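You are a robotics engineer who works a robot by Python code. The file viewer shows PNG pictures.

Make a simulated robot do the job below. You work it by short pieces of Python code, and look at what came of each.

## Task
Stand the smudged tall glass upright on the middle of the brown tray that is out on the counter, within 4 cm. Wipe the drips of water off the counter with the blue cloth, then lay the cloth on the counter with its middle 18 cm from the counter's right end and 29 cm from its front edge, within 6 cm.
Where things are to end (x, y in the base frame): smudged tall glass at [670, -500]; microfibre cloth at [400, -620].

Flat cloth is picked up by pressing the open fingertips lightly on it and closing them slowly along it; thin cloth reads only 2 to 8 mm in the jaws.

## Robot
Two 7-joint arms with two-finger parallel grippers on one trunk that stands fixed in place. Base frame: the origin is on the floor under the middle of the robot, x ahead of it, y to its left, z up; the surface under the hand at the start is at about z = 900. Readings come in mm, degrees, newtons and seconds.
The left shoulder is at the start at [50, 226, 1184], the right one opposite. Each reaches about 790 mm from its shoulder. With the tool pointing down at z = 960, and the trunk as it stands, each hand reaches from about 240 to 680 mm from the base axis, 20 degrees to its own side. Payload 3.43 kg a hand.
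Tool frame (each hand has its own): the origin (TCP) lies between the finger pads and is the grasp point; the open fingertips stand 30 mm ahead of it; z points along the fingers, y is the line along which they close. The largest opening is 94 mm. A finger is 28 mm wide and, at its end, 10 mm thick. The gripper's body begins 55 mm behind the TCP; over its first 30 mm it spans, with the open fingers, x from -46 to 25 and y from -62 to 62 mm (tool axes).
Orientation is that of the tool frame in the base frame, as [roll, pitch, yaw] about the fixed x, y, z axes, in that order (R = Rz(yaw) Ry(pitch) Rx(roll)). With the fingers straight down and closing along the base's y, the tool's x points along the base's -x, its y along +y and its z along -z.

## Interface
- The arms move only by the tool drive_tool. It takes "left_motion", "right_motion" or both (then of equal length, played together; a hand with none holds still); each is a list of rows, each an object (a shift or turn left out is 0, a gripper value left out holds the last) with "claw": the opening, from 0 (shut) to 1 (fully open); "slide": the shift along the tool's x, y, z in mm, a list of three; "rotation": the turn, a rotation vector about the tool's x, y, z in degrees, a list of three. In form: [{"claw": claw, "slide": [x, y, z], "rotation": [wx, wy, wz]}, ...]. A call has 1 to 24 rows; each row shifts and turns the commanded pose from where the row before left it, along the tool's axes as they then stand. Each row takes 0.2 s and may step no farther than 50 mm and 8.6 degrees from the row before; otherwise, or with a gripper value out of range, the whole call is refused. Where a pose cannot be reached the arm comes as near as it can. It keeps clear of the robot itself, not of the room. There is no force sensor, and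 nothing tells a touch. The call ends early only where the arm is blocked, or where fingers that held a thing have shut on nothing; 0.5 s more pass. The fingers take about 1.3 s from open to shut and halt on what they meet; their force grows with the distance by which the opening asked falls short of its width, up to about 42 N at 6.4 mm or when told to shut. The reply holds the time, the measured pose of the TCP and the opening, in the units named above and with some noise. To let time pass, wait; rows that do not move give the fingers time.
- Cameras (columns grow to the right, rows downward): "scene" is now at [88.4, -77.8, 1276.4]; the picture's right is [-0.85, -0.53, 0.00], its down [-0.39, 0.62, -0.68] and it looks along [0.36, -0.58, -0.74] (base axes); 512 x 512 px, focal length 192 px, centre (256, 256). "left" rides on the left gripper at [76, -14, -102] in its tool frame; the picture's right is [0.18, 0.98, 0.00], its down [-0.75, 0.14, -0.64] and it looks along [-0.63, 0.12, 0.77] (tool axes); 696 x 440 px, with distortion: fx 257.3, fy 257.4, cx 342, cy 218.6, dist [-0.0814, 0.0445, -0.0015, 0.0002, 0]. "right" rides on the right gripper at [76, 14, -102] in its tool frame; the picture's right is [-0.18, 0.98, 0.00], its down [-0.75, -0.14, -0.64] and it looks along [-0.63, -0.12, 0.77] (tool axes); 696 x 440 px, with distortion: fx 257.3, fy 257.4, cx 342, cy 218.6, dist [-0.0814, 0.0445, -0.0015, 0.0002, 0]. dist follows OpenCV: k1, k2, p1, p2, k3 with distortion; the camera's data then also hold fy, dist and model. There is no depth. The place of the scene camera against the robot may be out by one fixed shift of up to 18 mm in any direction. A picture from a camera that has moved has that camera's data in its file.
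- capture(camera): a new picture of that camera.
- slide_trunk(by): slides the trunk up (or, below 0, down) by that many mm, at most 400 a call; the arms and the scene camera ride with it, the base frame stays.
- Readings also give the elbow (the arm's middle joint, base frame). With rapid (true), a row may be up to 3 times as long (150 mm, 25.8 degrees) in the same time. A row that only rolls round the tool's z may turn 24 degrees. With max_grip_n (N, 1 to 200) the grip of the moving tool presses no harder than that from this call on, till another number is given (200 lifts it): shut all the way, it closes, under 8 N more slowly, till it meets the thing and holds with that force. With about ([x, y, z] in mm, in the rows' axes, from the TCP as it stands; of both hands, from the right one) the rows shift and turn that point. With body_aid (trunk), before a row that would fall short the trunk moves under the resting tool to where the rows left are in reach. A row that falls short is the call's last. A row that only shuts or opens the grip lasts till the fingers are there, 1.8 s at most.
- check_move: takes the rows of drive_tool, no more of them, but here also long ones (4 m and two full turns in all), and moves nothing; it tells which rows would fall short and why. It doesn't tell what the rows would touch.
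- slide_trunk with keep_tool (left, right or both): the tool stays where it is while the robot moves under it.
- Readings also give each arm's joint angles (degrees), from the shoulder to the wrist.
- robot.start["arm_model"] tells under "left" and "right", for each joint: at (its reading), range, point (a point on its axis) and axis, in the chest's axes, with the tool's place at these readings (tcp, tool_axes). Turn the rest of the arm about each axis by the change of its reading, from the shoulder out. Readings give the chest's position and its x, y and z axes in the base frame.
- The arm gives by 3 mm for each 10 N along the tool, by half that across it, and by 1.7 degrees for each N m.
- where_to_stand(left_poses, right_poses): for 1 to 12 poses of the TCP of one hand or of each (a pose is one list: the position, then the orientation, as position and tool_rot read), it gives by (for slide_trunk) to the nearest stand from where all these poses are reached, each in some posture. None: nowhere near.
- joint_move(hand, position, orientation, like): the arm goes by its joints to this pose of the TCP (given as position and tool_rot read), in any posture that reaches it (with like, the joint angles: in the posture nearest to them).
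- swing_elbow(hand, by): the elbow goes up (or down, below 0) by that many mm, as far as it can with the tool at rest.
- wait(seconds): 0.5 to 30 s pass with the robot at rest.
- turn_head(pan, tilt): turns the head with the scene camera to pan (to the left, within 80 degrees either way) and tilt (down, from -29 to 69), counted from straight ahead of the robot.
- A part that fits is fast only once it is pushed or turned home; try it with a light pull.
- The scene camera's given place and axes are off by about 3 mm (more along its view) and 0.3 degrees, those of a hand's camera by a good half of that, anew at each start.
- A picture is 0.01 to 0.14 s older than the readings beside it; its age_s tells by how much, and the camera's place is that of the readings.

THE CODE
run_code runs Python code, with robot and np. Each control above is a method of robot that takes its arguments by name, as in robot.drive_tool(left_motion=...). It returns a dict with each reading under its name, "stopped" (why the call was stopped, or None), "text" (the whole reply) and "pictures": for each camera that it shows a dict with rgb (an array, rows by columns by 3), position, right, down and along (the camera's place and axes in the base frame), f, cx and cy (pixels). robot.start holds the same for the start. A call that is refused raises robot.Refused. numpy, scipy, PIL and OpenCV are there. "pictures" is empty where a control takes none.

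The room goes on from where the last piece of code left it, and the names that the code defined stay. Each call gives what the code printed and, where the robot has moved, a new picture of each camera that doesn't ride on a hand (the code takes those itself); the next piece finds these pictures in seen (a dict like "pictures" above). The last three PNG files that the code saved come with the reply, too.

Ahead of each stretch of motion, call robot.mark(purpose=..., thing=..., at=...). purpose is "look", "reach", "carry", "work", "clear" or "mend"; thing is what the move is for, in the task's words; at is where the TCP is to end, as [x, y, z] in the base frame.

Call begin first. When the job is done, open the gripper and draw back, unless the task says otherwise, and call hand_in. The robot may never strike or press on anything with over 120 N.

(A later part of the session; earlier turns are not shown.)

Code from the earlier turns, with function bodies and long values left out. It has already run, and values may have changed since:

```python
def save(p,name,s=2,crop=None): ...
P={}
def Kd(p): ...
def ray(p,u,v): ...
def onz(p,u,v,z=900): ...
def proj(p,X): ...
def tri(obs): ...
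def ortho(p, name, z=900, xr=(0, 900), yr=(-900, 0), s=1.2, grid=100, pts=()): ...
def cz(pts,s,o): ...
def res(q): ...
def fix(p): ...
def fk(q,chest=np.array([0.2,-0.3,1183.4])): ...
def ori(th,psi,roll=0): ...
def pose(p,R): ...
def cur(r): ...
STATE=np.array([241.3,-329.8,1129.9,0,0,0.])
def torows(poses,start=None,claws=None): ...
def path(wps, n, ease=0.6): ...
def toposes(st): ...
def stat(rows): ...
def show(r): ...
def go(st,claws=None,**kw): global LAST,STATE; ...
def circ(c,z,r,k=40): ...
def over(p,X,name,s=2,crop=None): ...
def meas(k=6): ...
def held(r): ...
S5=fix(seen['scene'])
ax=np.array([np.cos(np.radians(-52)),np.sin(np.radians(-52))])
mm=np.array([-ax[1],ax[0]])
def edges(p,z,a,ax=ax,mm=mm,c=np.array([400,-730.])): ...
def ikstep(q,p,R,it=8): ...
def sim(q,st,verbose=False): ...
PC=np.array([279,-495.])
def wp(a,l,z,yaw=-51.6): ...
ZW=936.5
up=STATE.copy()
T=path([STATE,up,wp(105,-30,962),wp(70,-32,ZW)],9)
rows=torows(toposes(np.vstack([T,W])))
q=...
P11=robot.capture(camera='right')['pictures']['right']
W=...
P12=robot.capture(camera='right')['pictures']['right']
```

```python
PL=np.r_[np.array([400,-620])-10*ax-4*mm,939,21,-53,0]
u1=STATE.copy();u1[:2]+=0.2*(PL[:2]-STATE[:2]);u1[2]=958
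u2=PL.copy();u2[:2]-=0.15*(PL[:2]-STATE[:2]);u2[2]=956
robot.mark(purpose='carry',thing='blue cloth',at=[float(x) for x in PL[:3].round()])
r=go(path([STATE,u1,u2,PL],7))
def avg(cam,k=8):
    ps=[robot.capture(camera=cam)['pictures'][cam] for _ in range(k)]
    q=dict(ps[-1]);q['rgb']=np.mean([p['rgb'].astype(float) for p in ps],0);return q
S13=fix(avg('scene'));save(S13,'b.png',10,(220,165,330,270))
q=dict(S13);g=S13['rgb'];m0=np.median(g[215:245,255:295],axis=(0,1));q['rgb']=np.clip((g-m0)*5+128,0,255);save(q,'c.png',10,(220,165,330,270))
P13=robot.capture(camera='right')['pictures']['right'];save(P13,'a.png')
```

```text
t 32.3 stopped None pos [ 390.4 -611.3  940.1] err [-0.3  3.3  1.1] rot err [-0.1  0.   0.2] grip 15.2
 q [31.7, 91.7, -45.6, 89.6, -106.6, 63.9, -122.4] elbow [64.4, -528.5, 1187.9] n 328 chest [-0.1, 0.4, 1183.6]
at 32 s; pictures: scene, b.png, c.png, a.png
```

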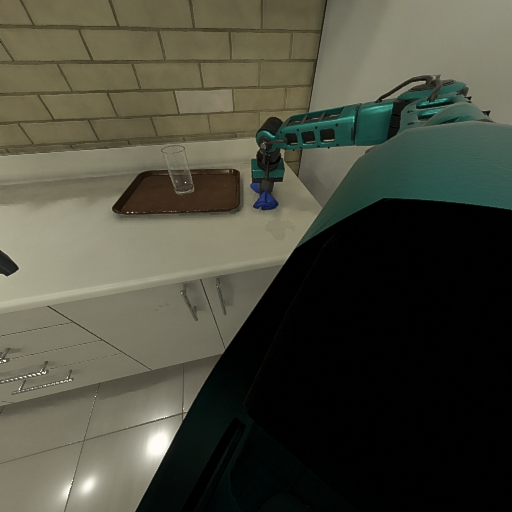

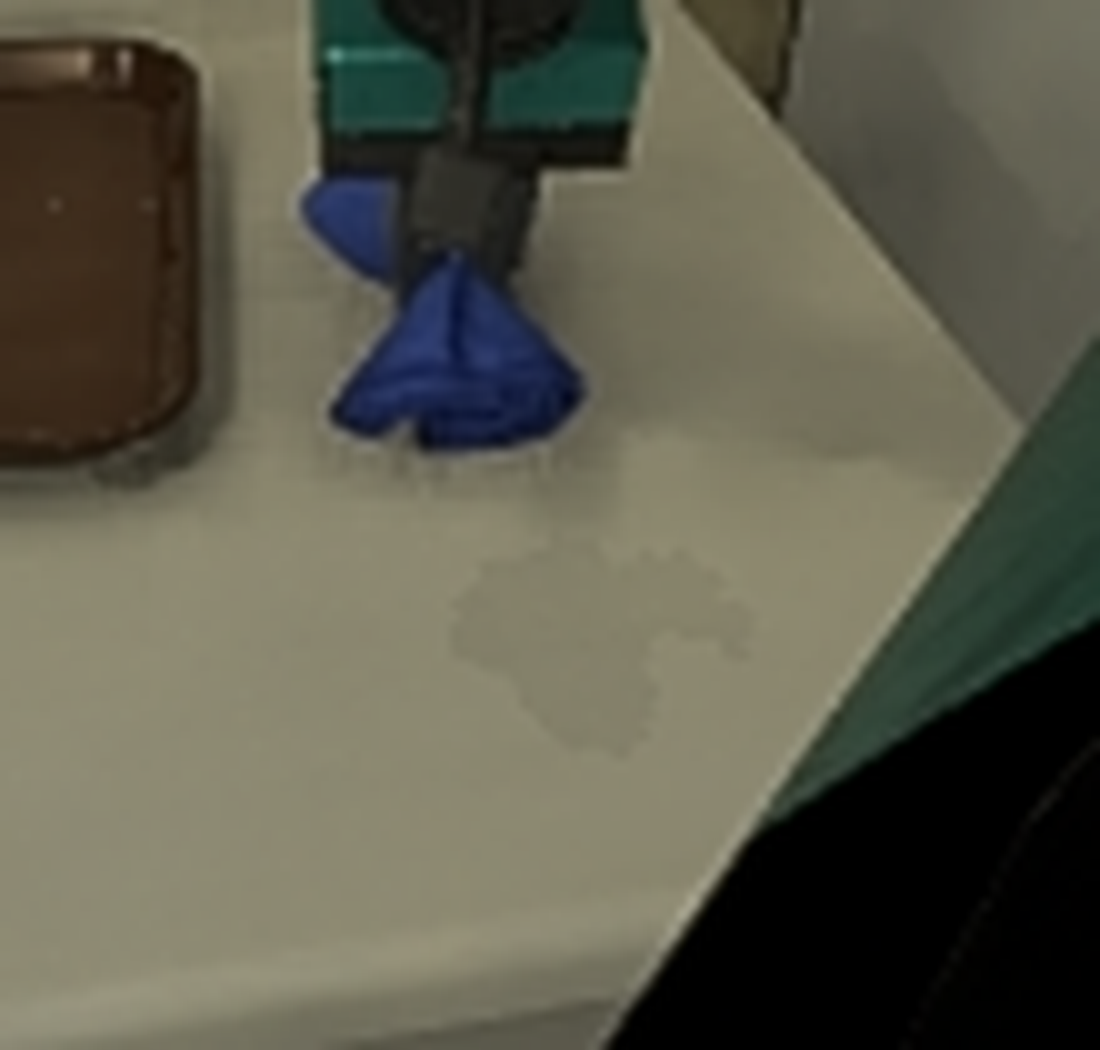

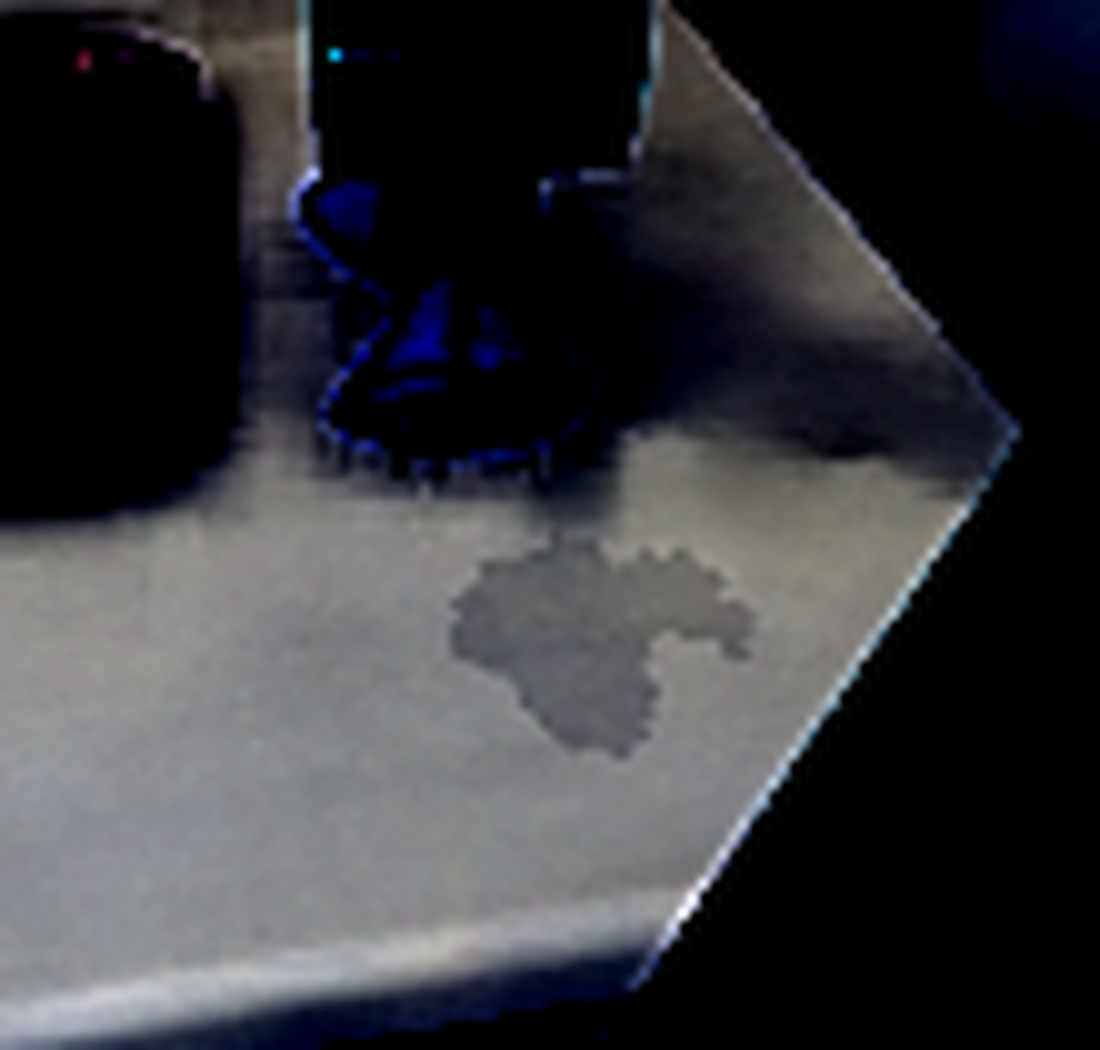

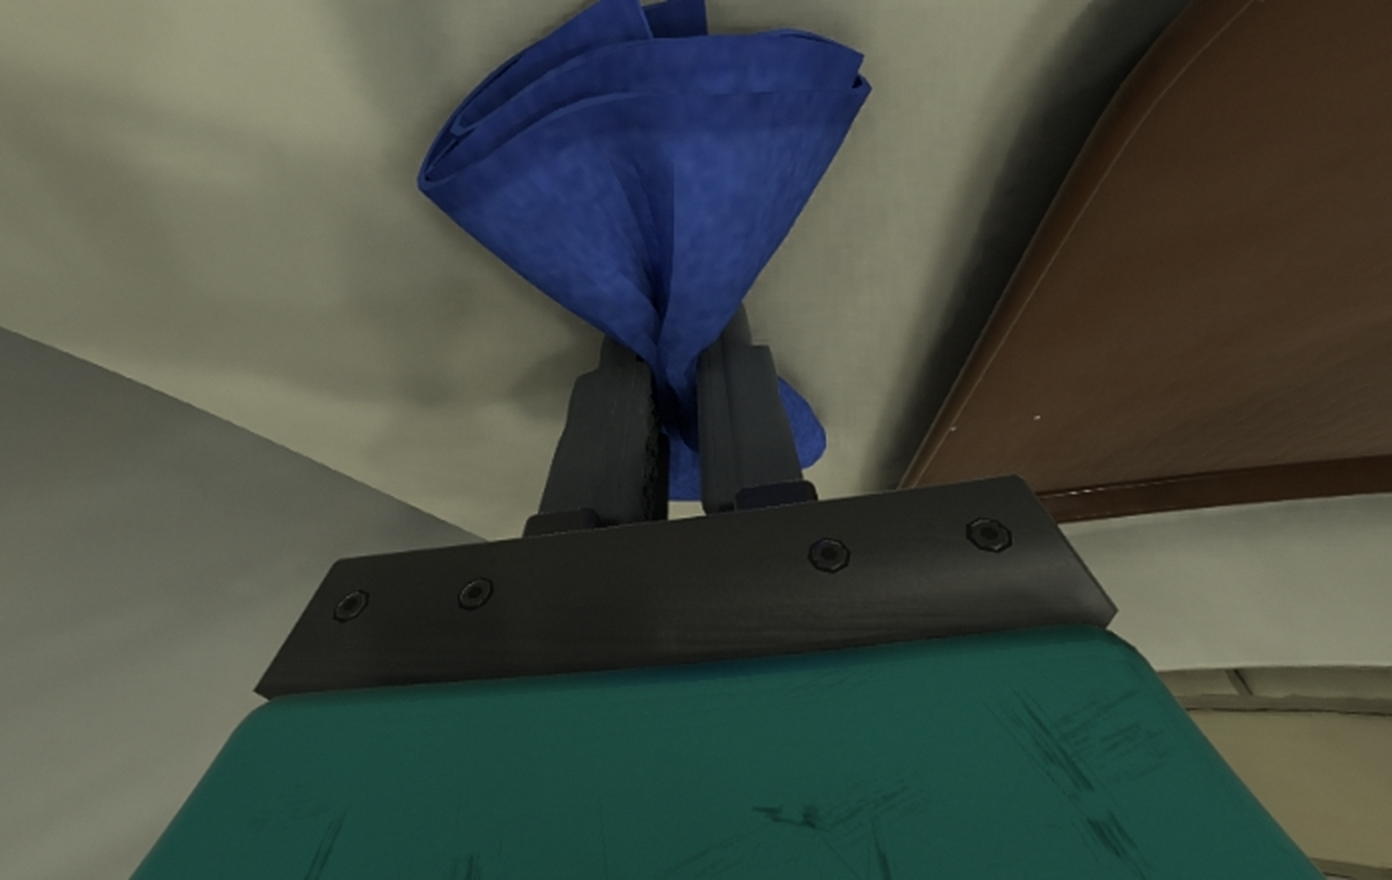

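```python
def enh(p,name):
    q=dict(p);g=p['rgb'];m0=np.median(g[215:245,255:295],axis=(0,1));q['rgb']=np.clip((g-m0)*6+128,0,255)
    ortho(q,name,z=900.7,xr=(170,420),yr=(-640,-380),s=3,grid=50)
    print('in',g[226:231,271:282].mean((0,1)).round(1),'out',(0.5*g[226:231,258:263].mean((0,1))+0.5*g[232:237,288:293].mean((0,1))).round(1))
enh(S5,'a.png');enh(S13,'b.png')
r=robot.wait(seconds=10)
S14=fix(avg('scene'));enh(S14,'c.png')
```

```text
in [113.5 114.8  95.3] out [140.4 136.7 112.1]
in [132.4 128.8 105.7] out [139.7 136.  111.9]
in [136.7 132.9 109.1] out [139.7 135.8 112. ]
at 42 s; pictures: scene, a.png, b.png, c.png
```

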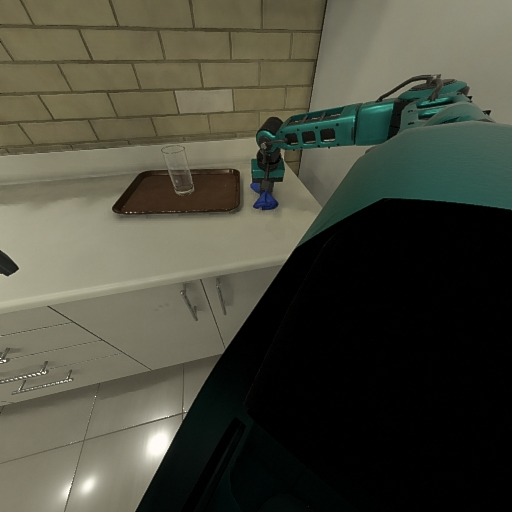

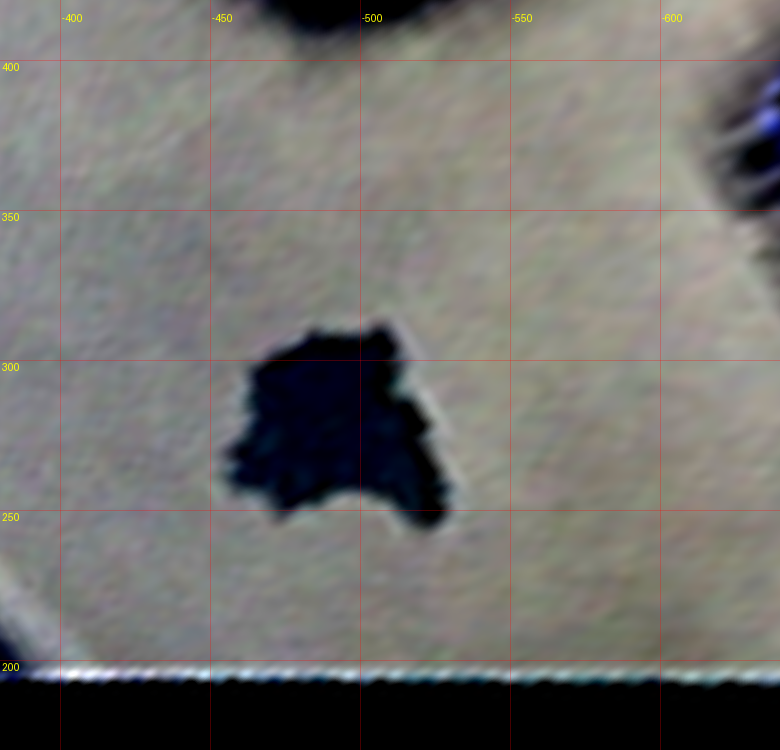

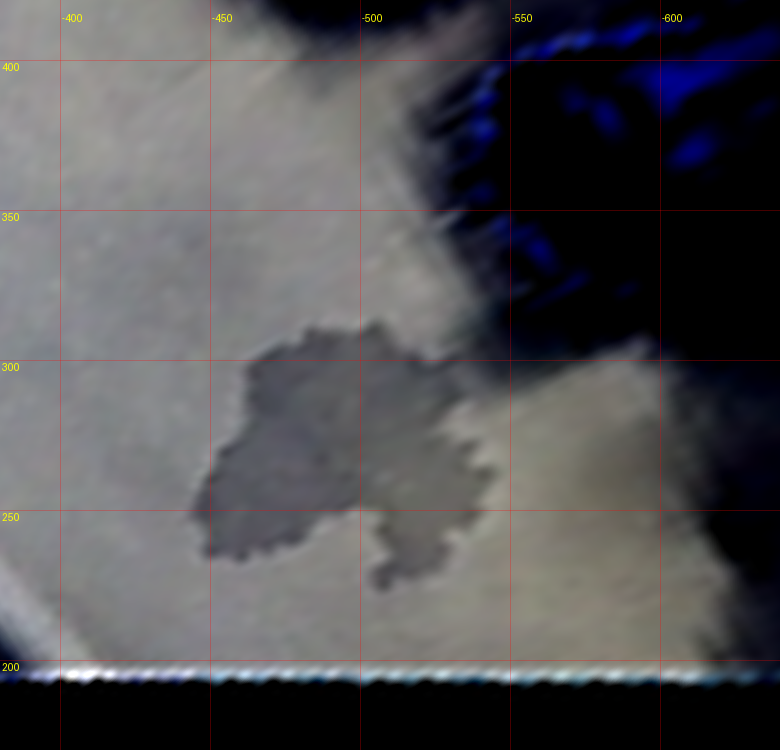

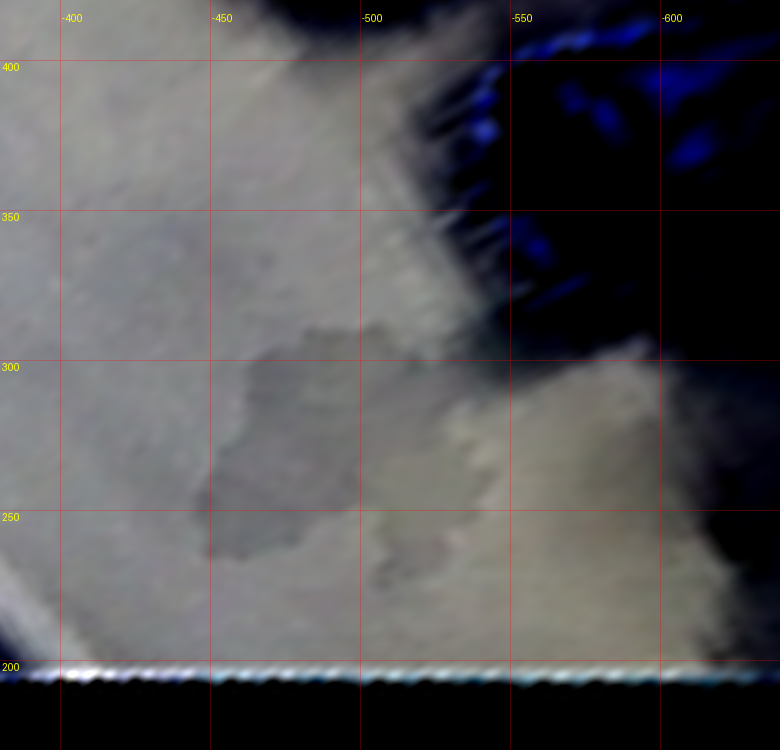

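```python
r=robot.wait(seconds=8)
S15=fix(avg('scene'));enh(S15,'a.png')
q=dict(S15);g=S15['rgb'];m0=np.median(g[215:260,40:290],axis=(0,1));q['rgb']=np.clip((g-m0)*3+140,0,255);save(q,'b.png',4,(0,130,340,330))
q=dict(P['right']);g=q['rgb'].astype(float);m0=np.median(g[60:180,80:300],axis=(0,1));q['rgb']=np.clip((g-m0)*3+140,0,255);save(q,'c.png',3,(40,0,460,320))
```

```text
in [138.7 134.9 110.8] out [139.6 135.8 111.8]
at 50 s; pictures: scene, a.png, b.png, c.png
```

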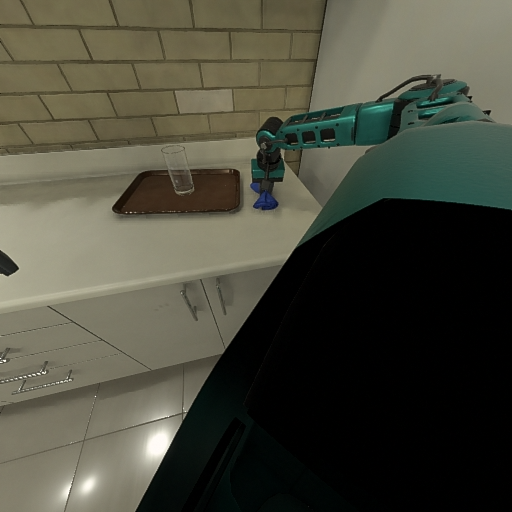

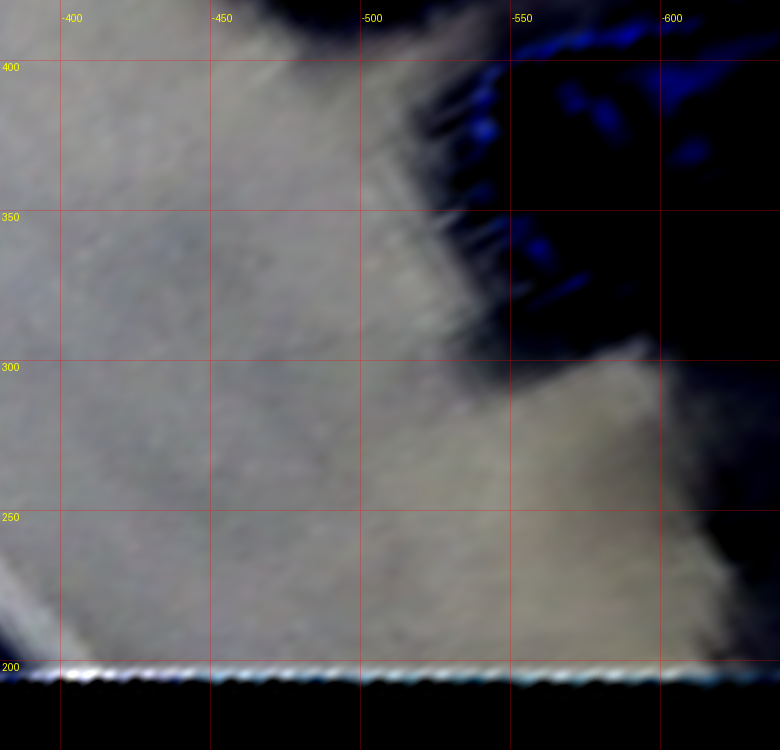

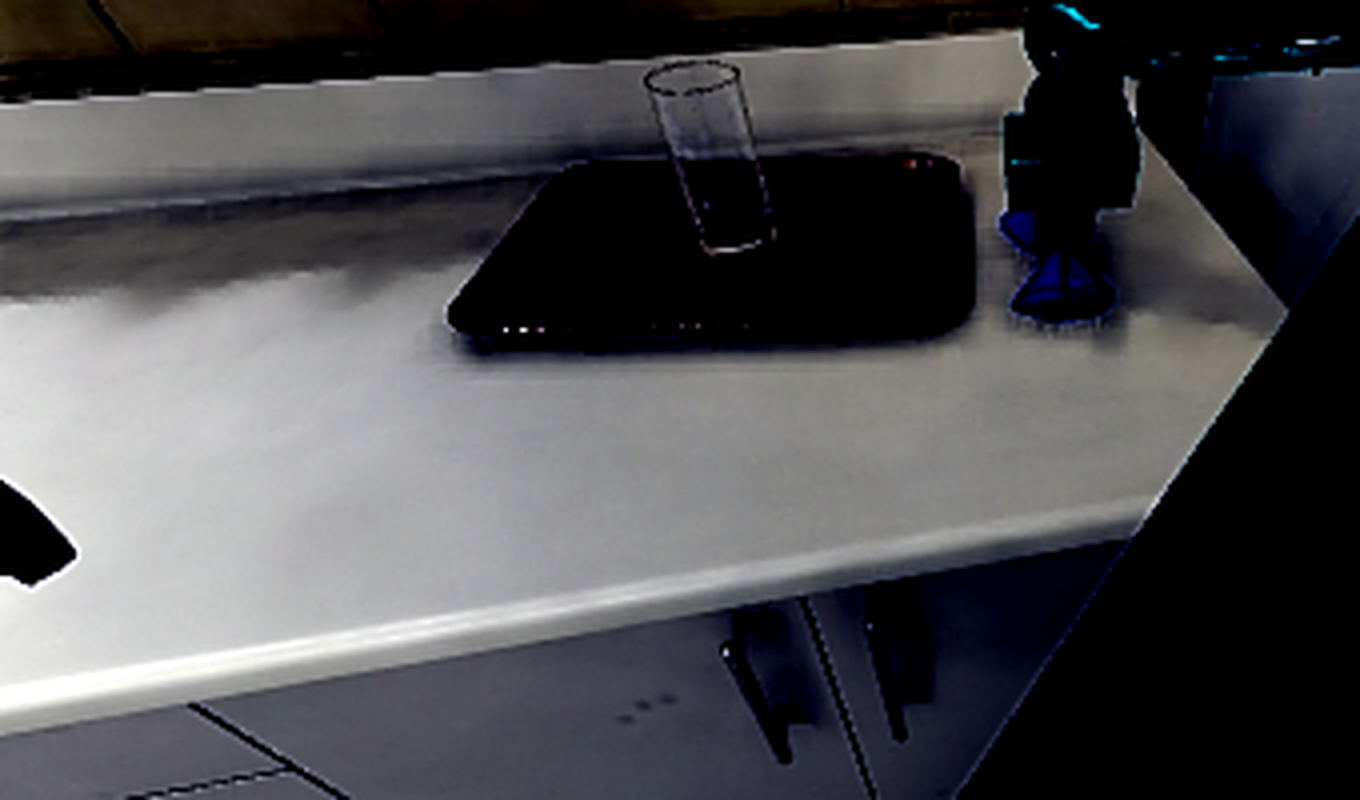

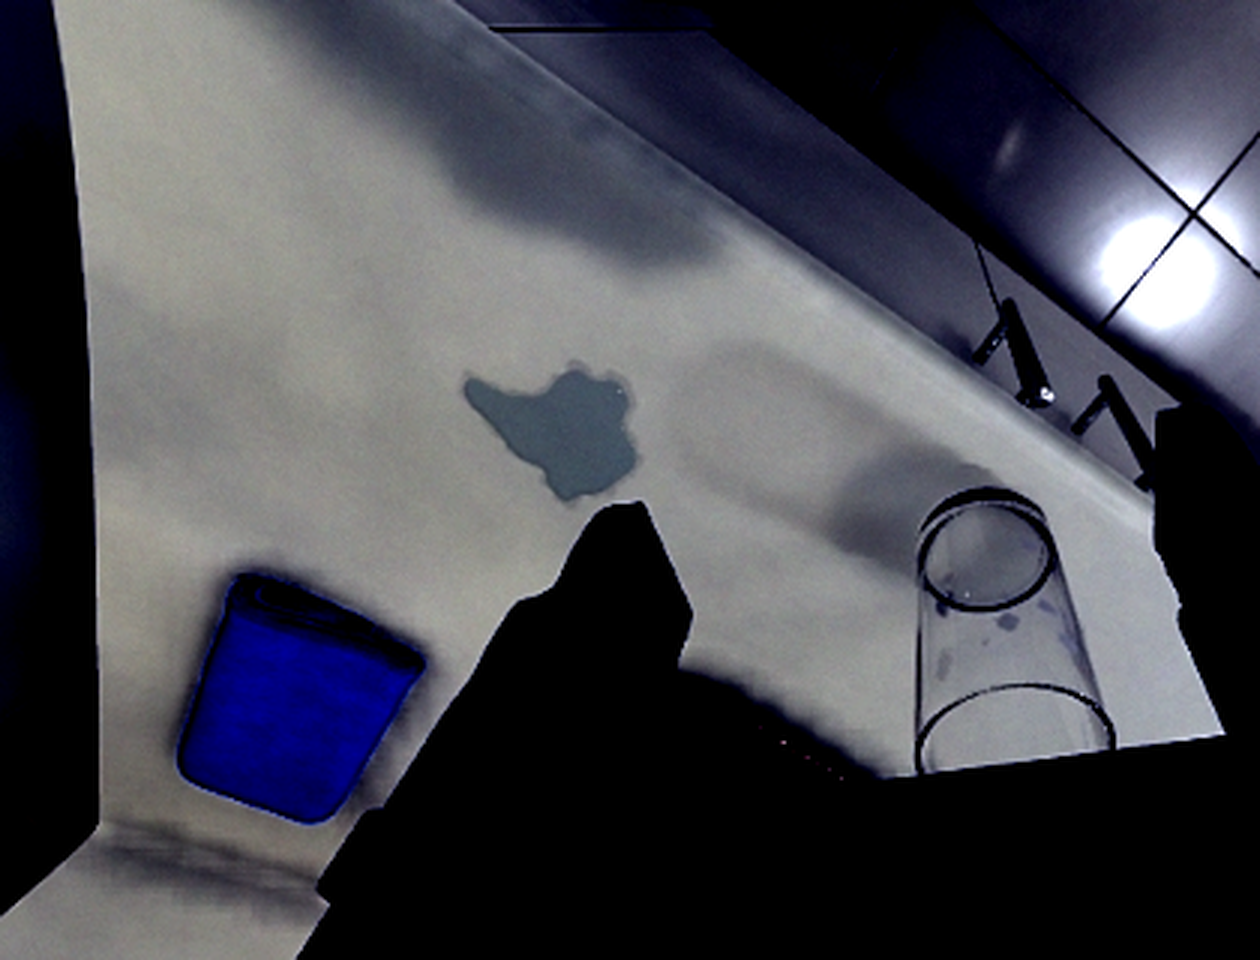

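```python
END=STATE.copy();END[:2]+=-40*ax+10*mm;END[2]=1075
mid=STATE.copy();mid[:2]+=-8*ax;mid[2]+=40
U=path([STATE,mid,END],7)
print(robot.check_move(right_motion=torows(toposes(U)))['text']);sim(LAST['right_joint angles'],U)
robot.mark(purpose='clear',thing='blue cloth',at=[float(x) for x in END[:3].round()])
r=go([STATE.copy()]+list(U),claws=[1.0]+[None]*7)
P16=robot.capture(camera='right')['pictures']['right'];save(P16,'a.png')
S16=fix(avg('scene'))
ortho(S16,'o1.png',z=915,pts=[(670,-500),(400,-620)],xr=(180,950),yr=(-900,-230),s=1.4)
over(S16,np.vstack([circ((666.3,-499),906,33.3,16),circ((666.3,-499),1047,35.5,16)]),'b.png',6,(100,130,320,270))
```

```text
every row is in reach
[ 374. -577. 1075.   21.  -53.    0.] [  40.   99.  -33.  100. -100.   84. -122.] [  40. -528. 1222.] n 345
t 53.3 stopped None pos [ 372.2 -575.1 1075. ] err [-1.7  1.8  0. ] rot err [-0.1  0.   0.1] grip 94.1
 q [38.2, 99.7, -32.7, 100.6, -99.3, 83.4, -121.5] elbow [38.8, -526.0, 1228.9] n 344 chest [0.0, -0.7, 1184.5]
at 53 s; pictures: scene, a.png, o1.png, b.png
```

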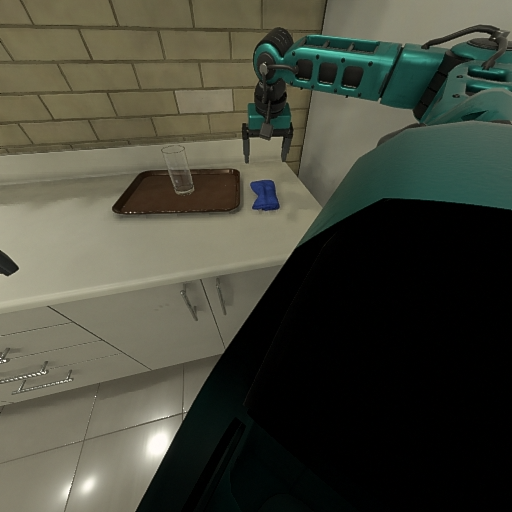

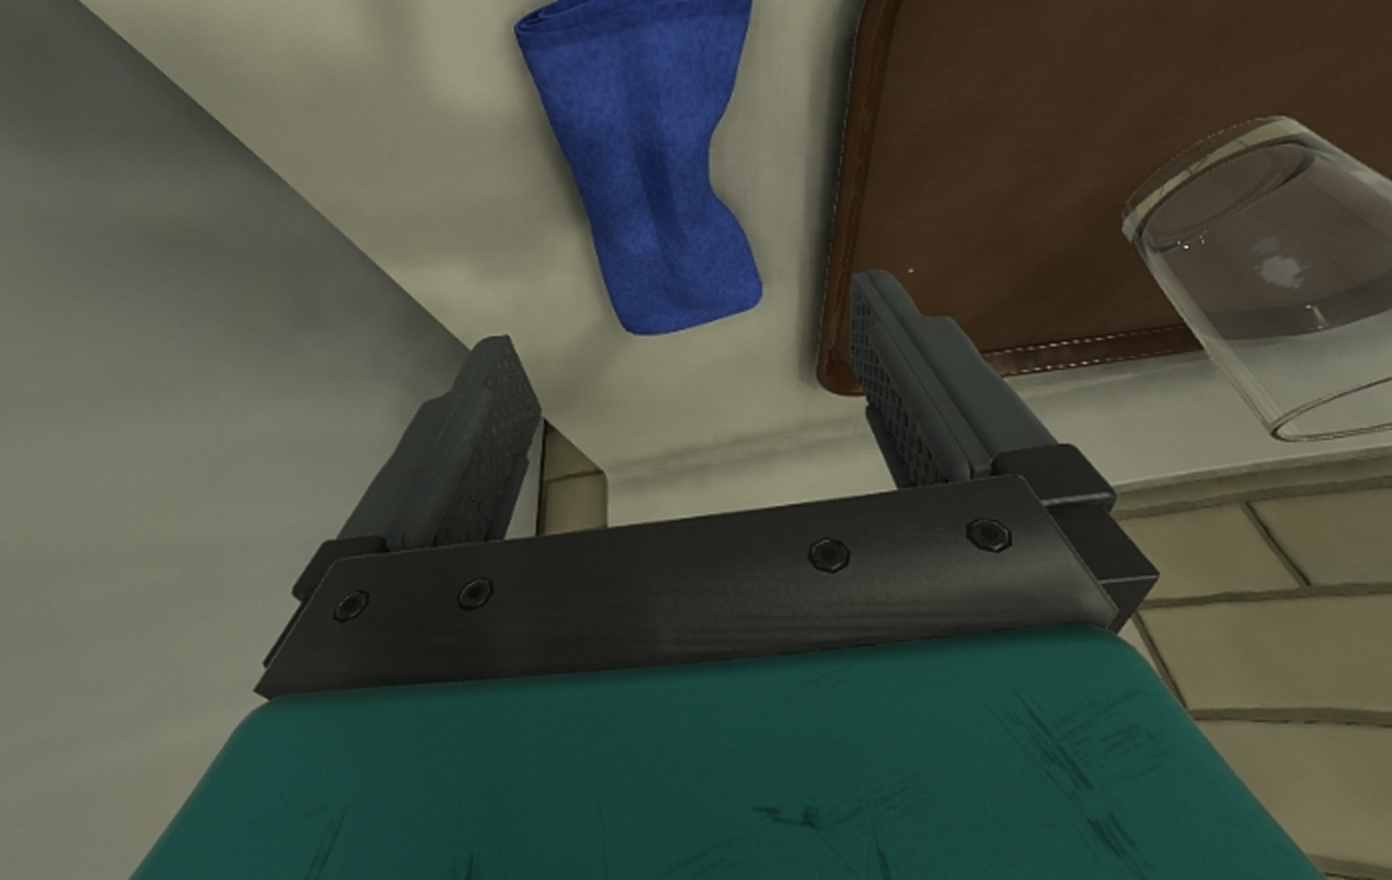

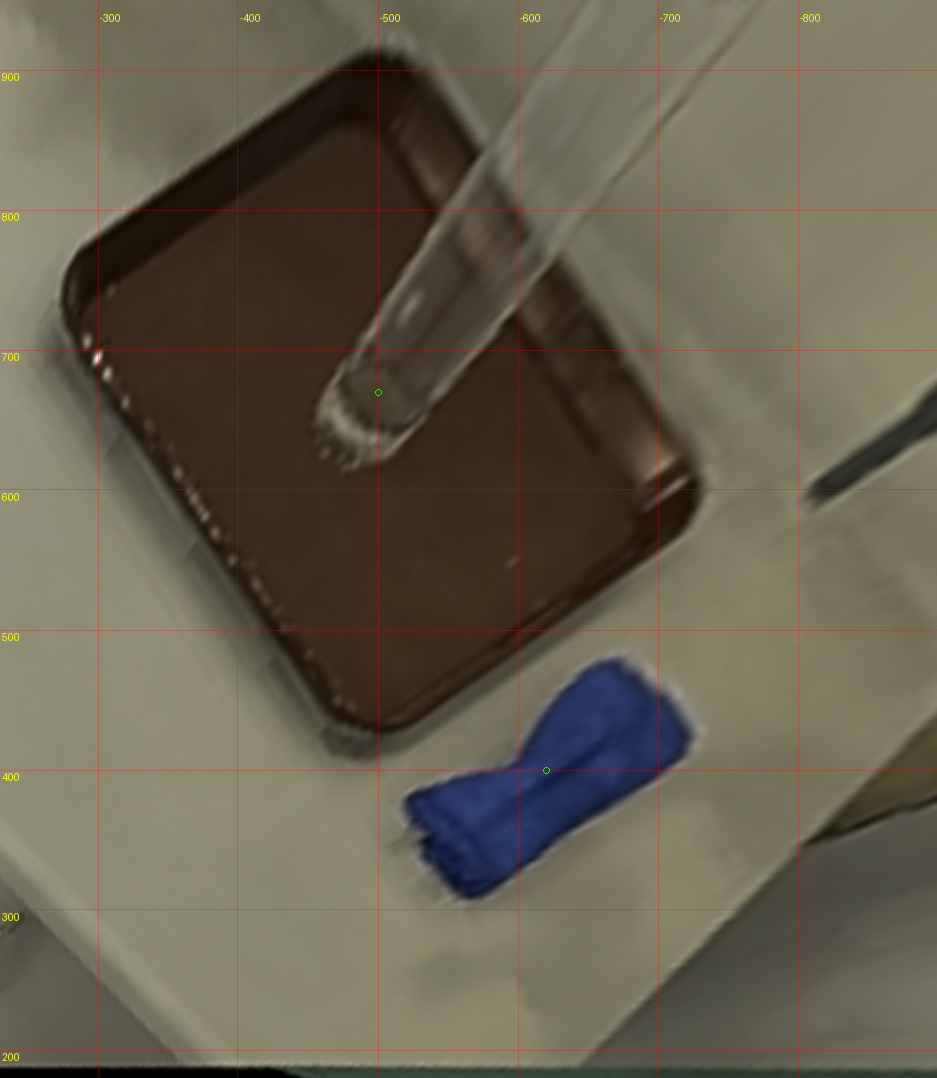

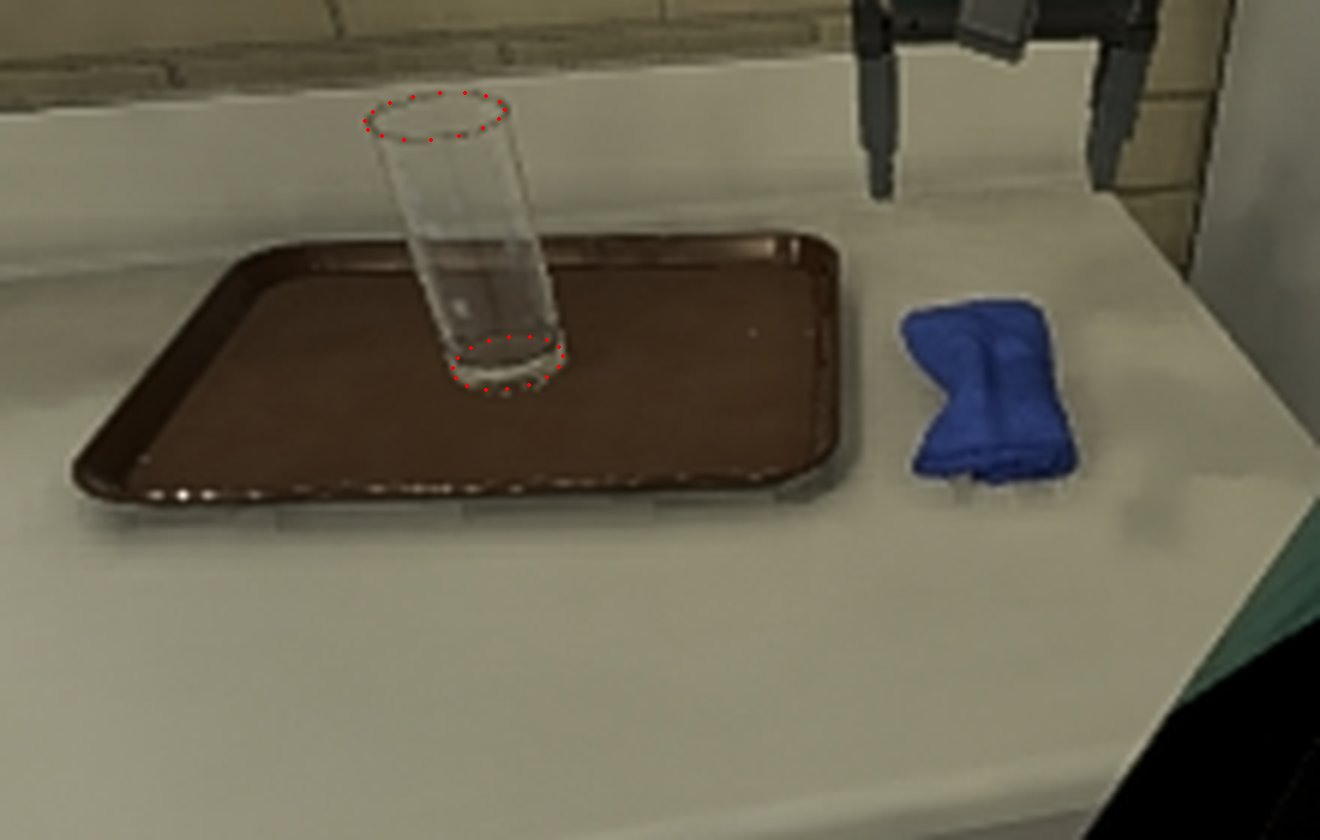

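Request:
hand_in()

```text
Handed in.
```

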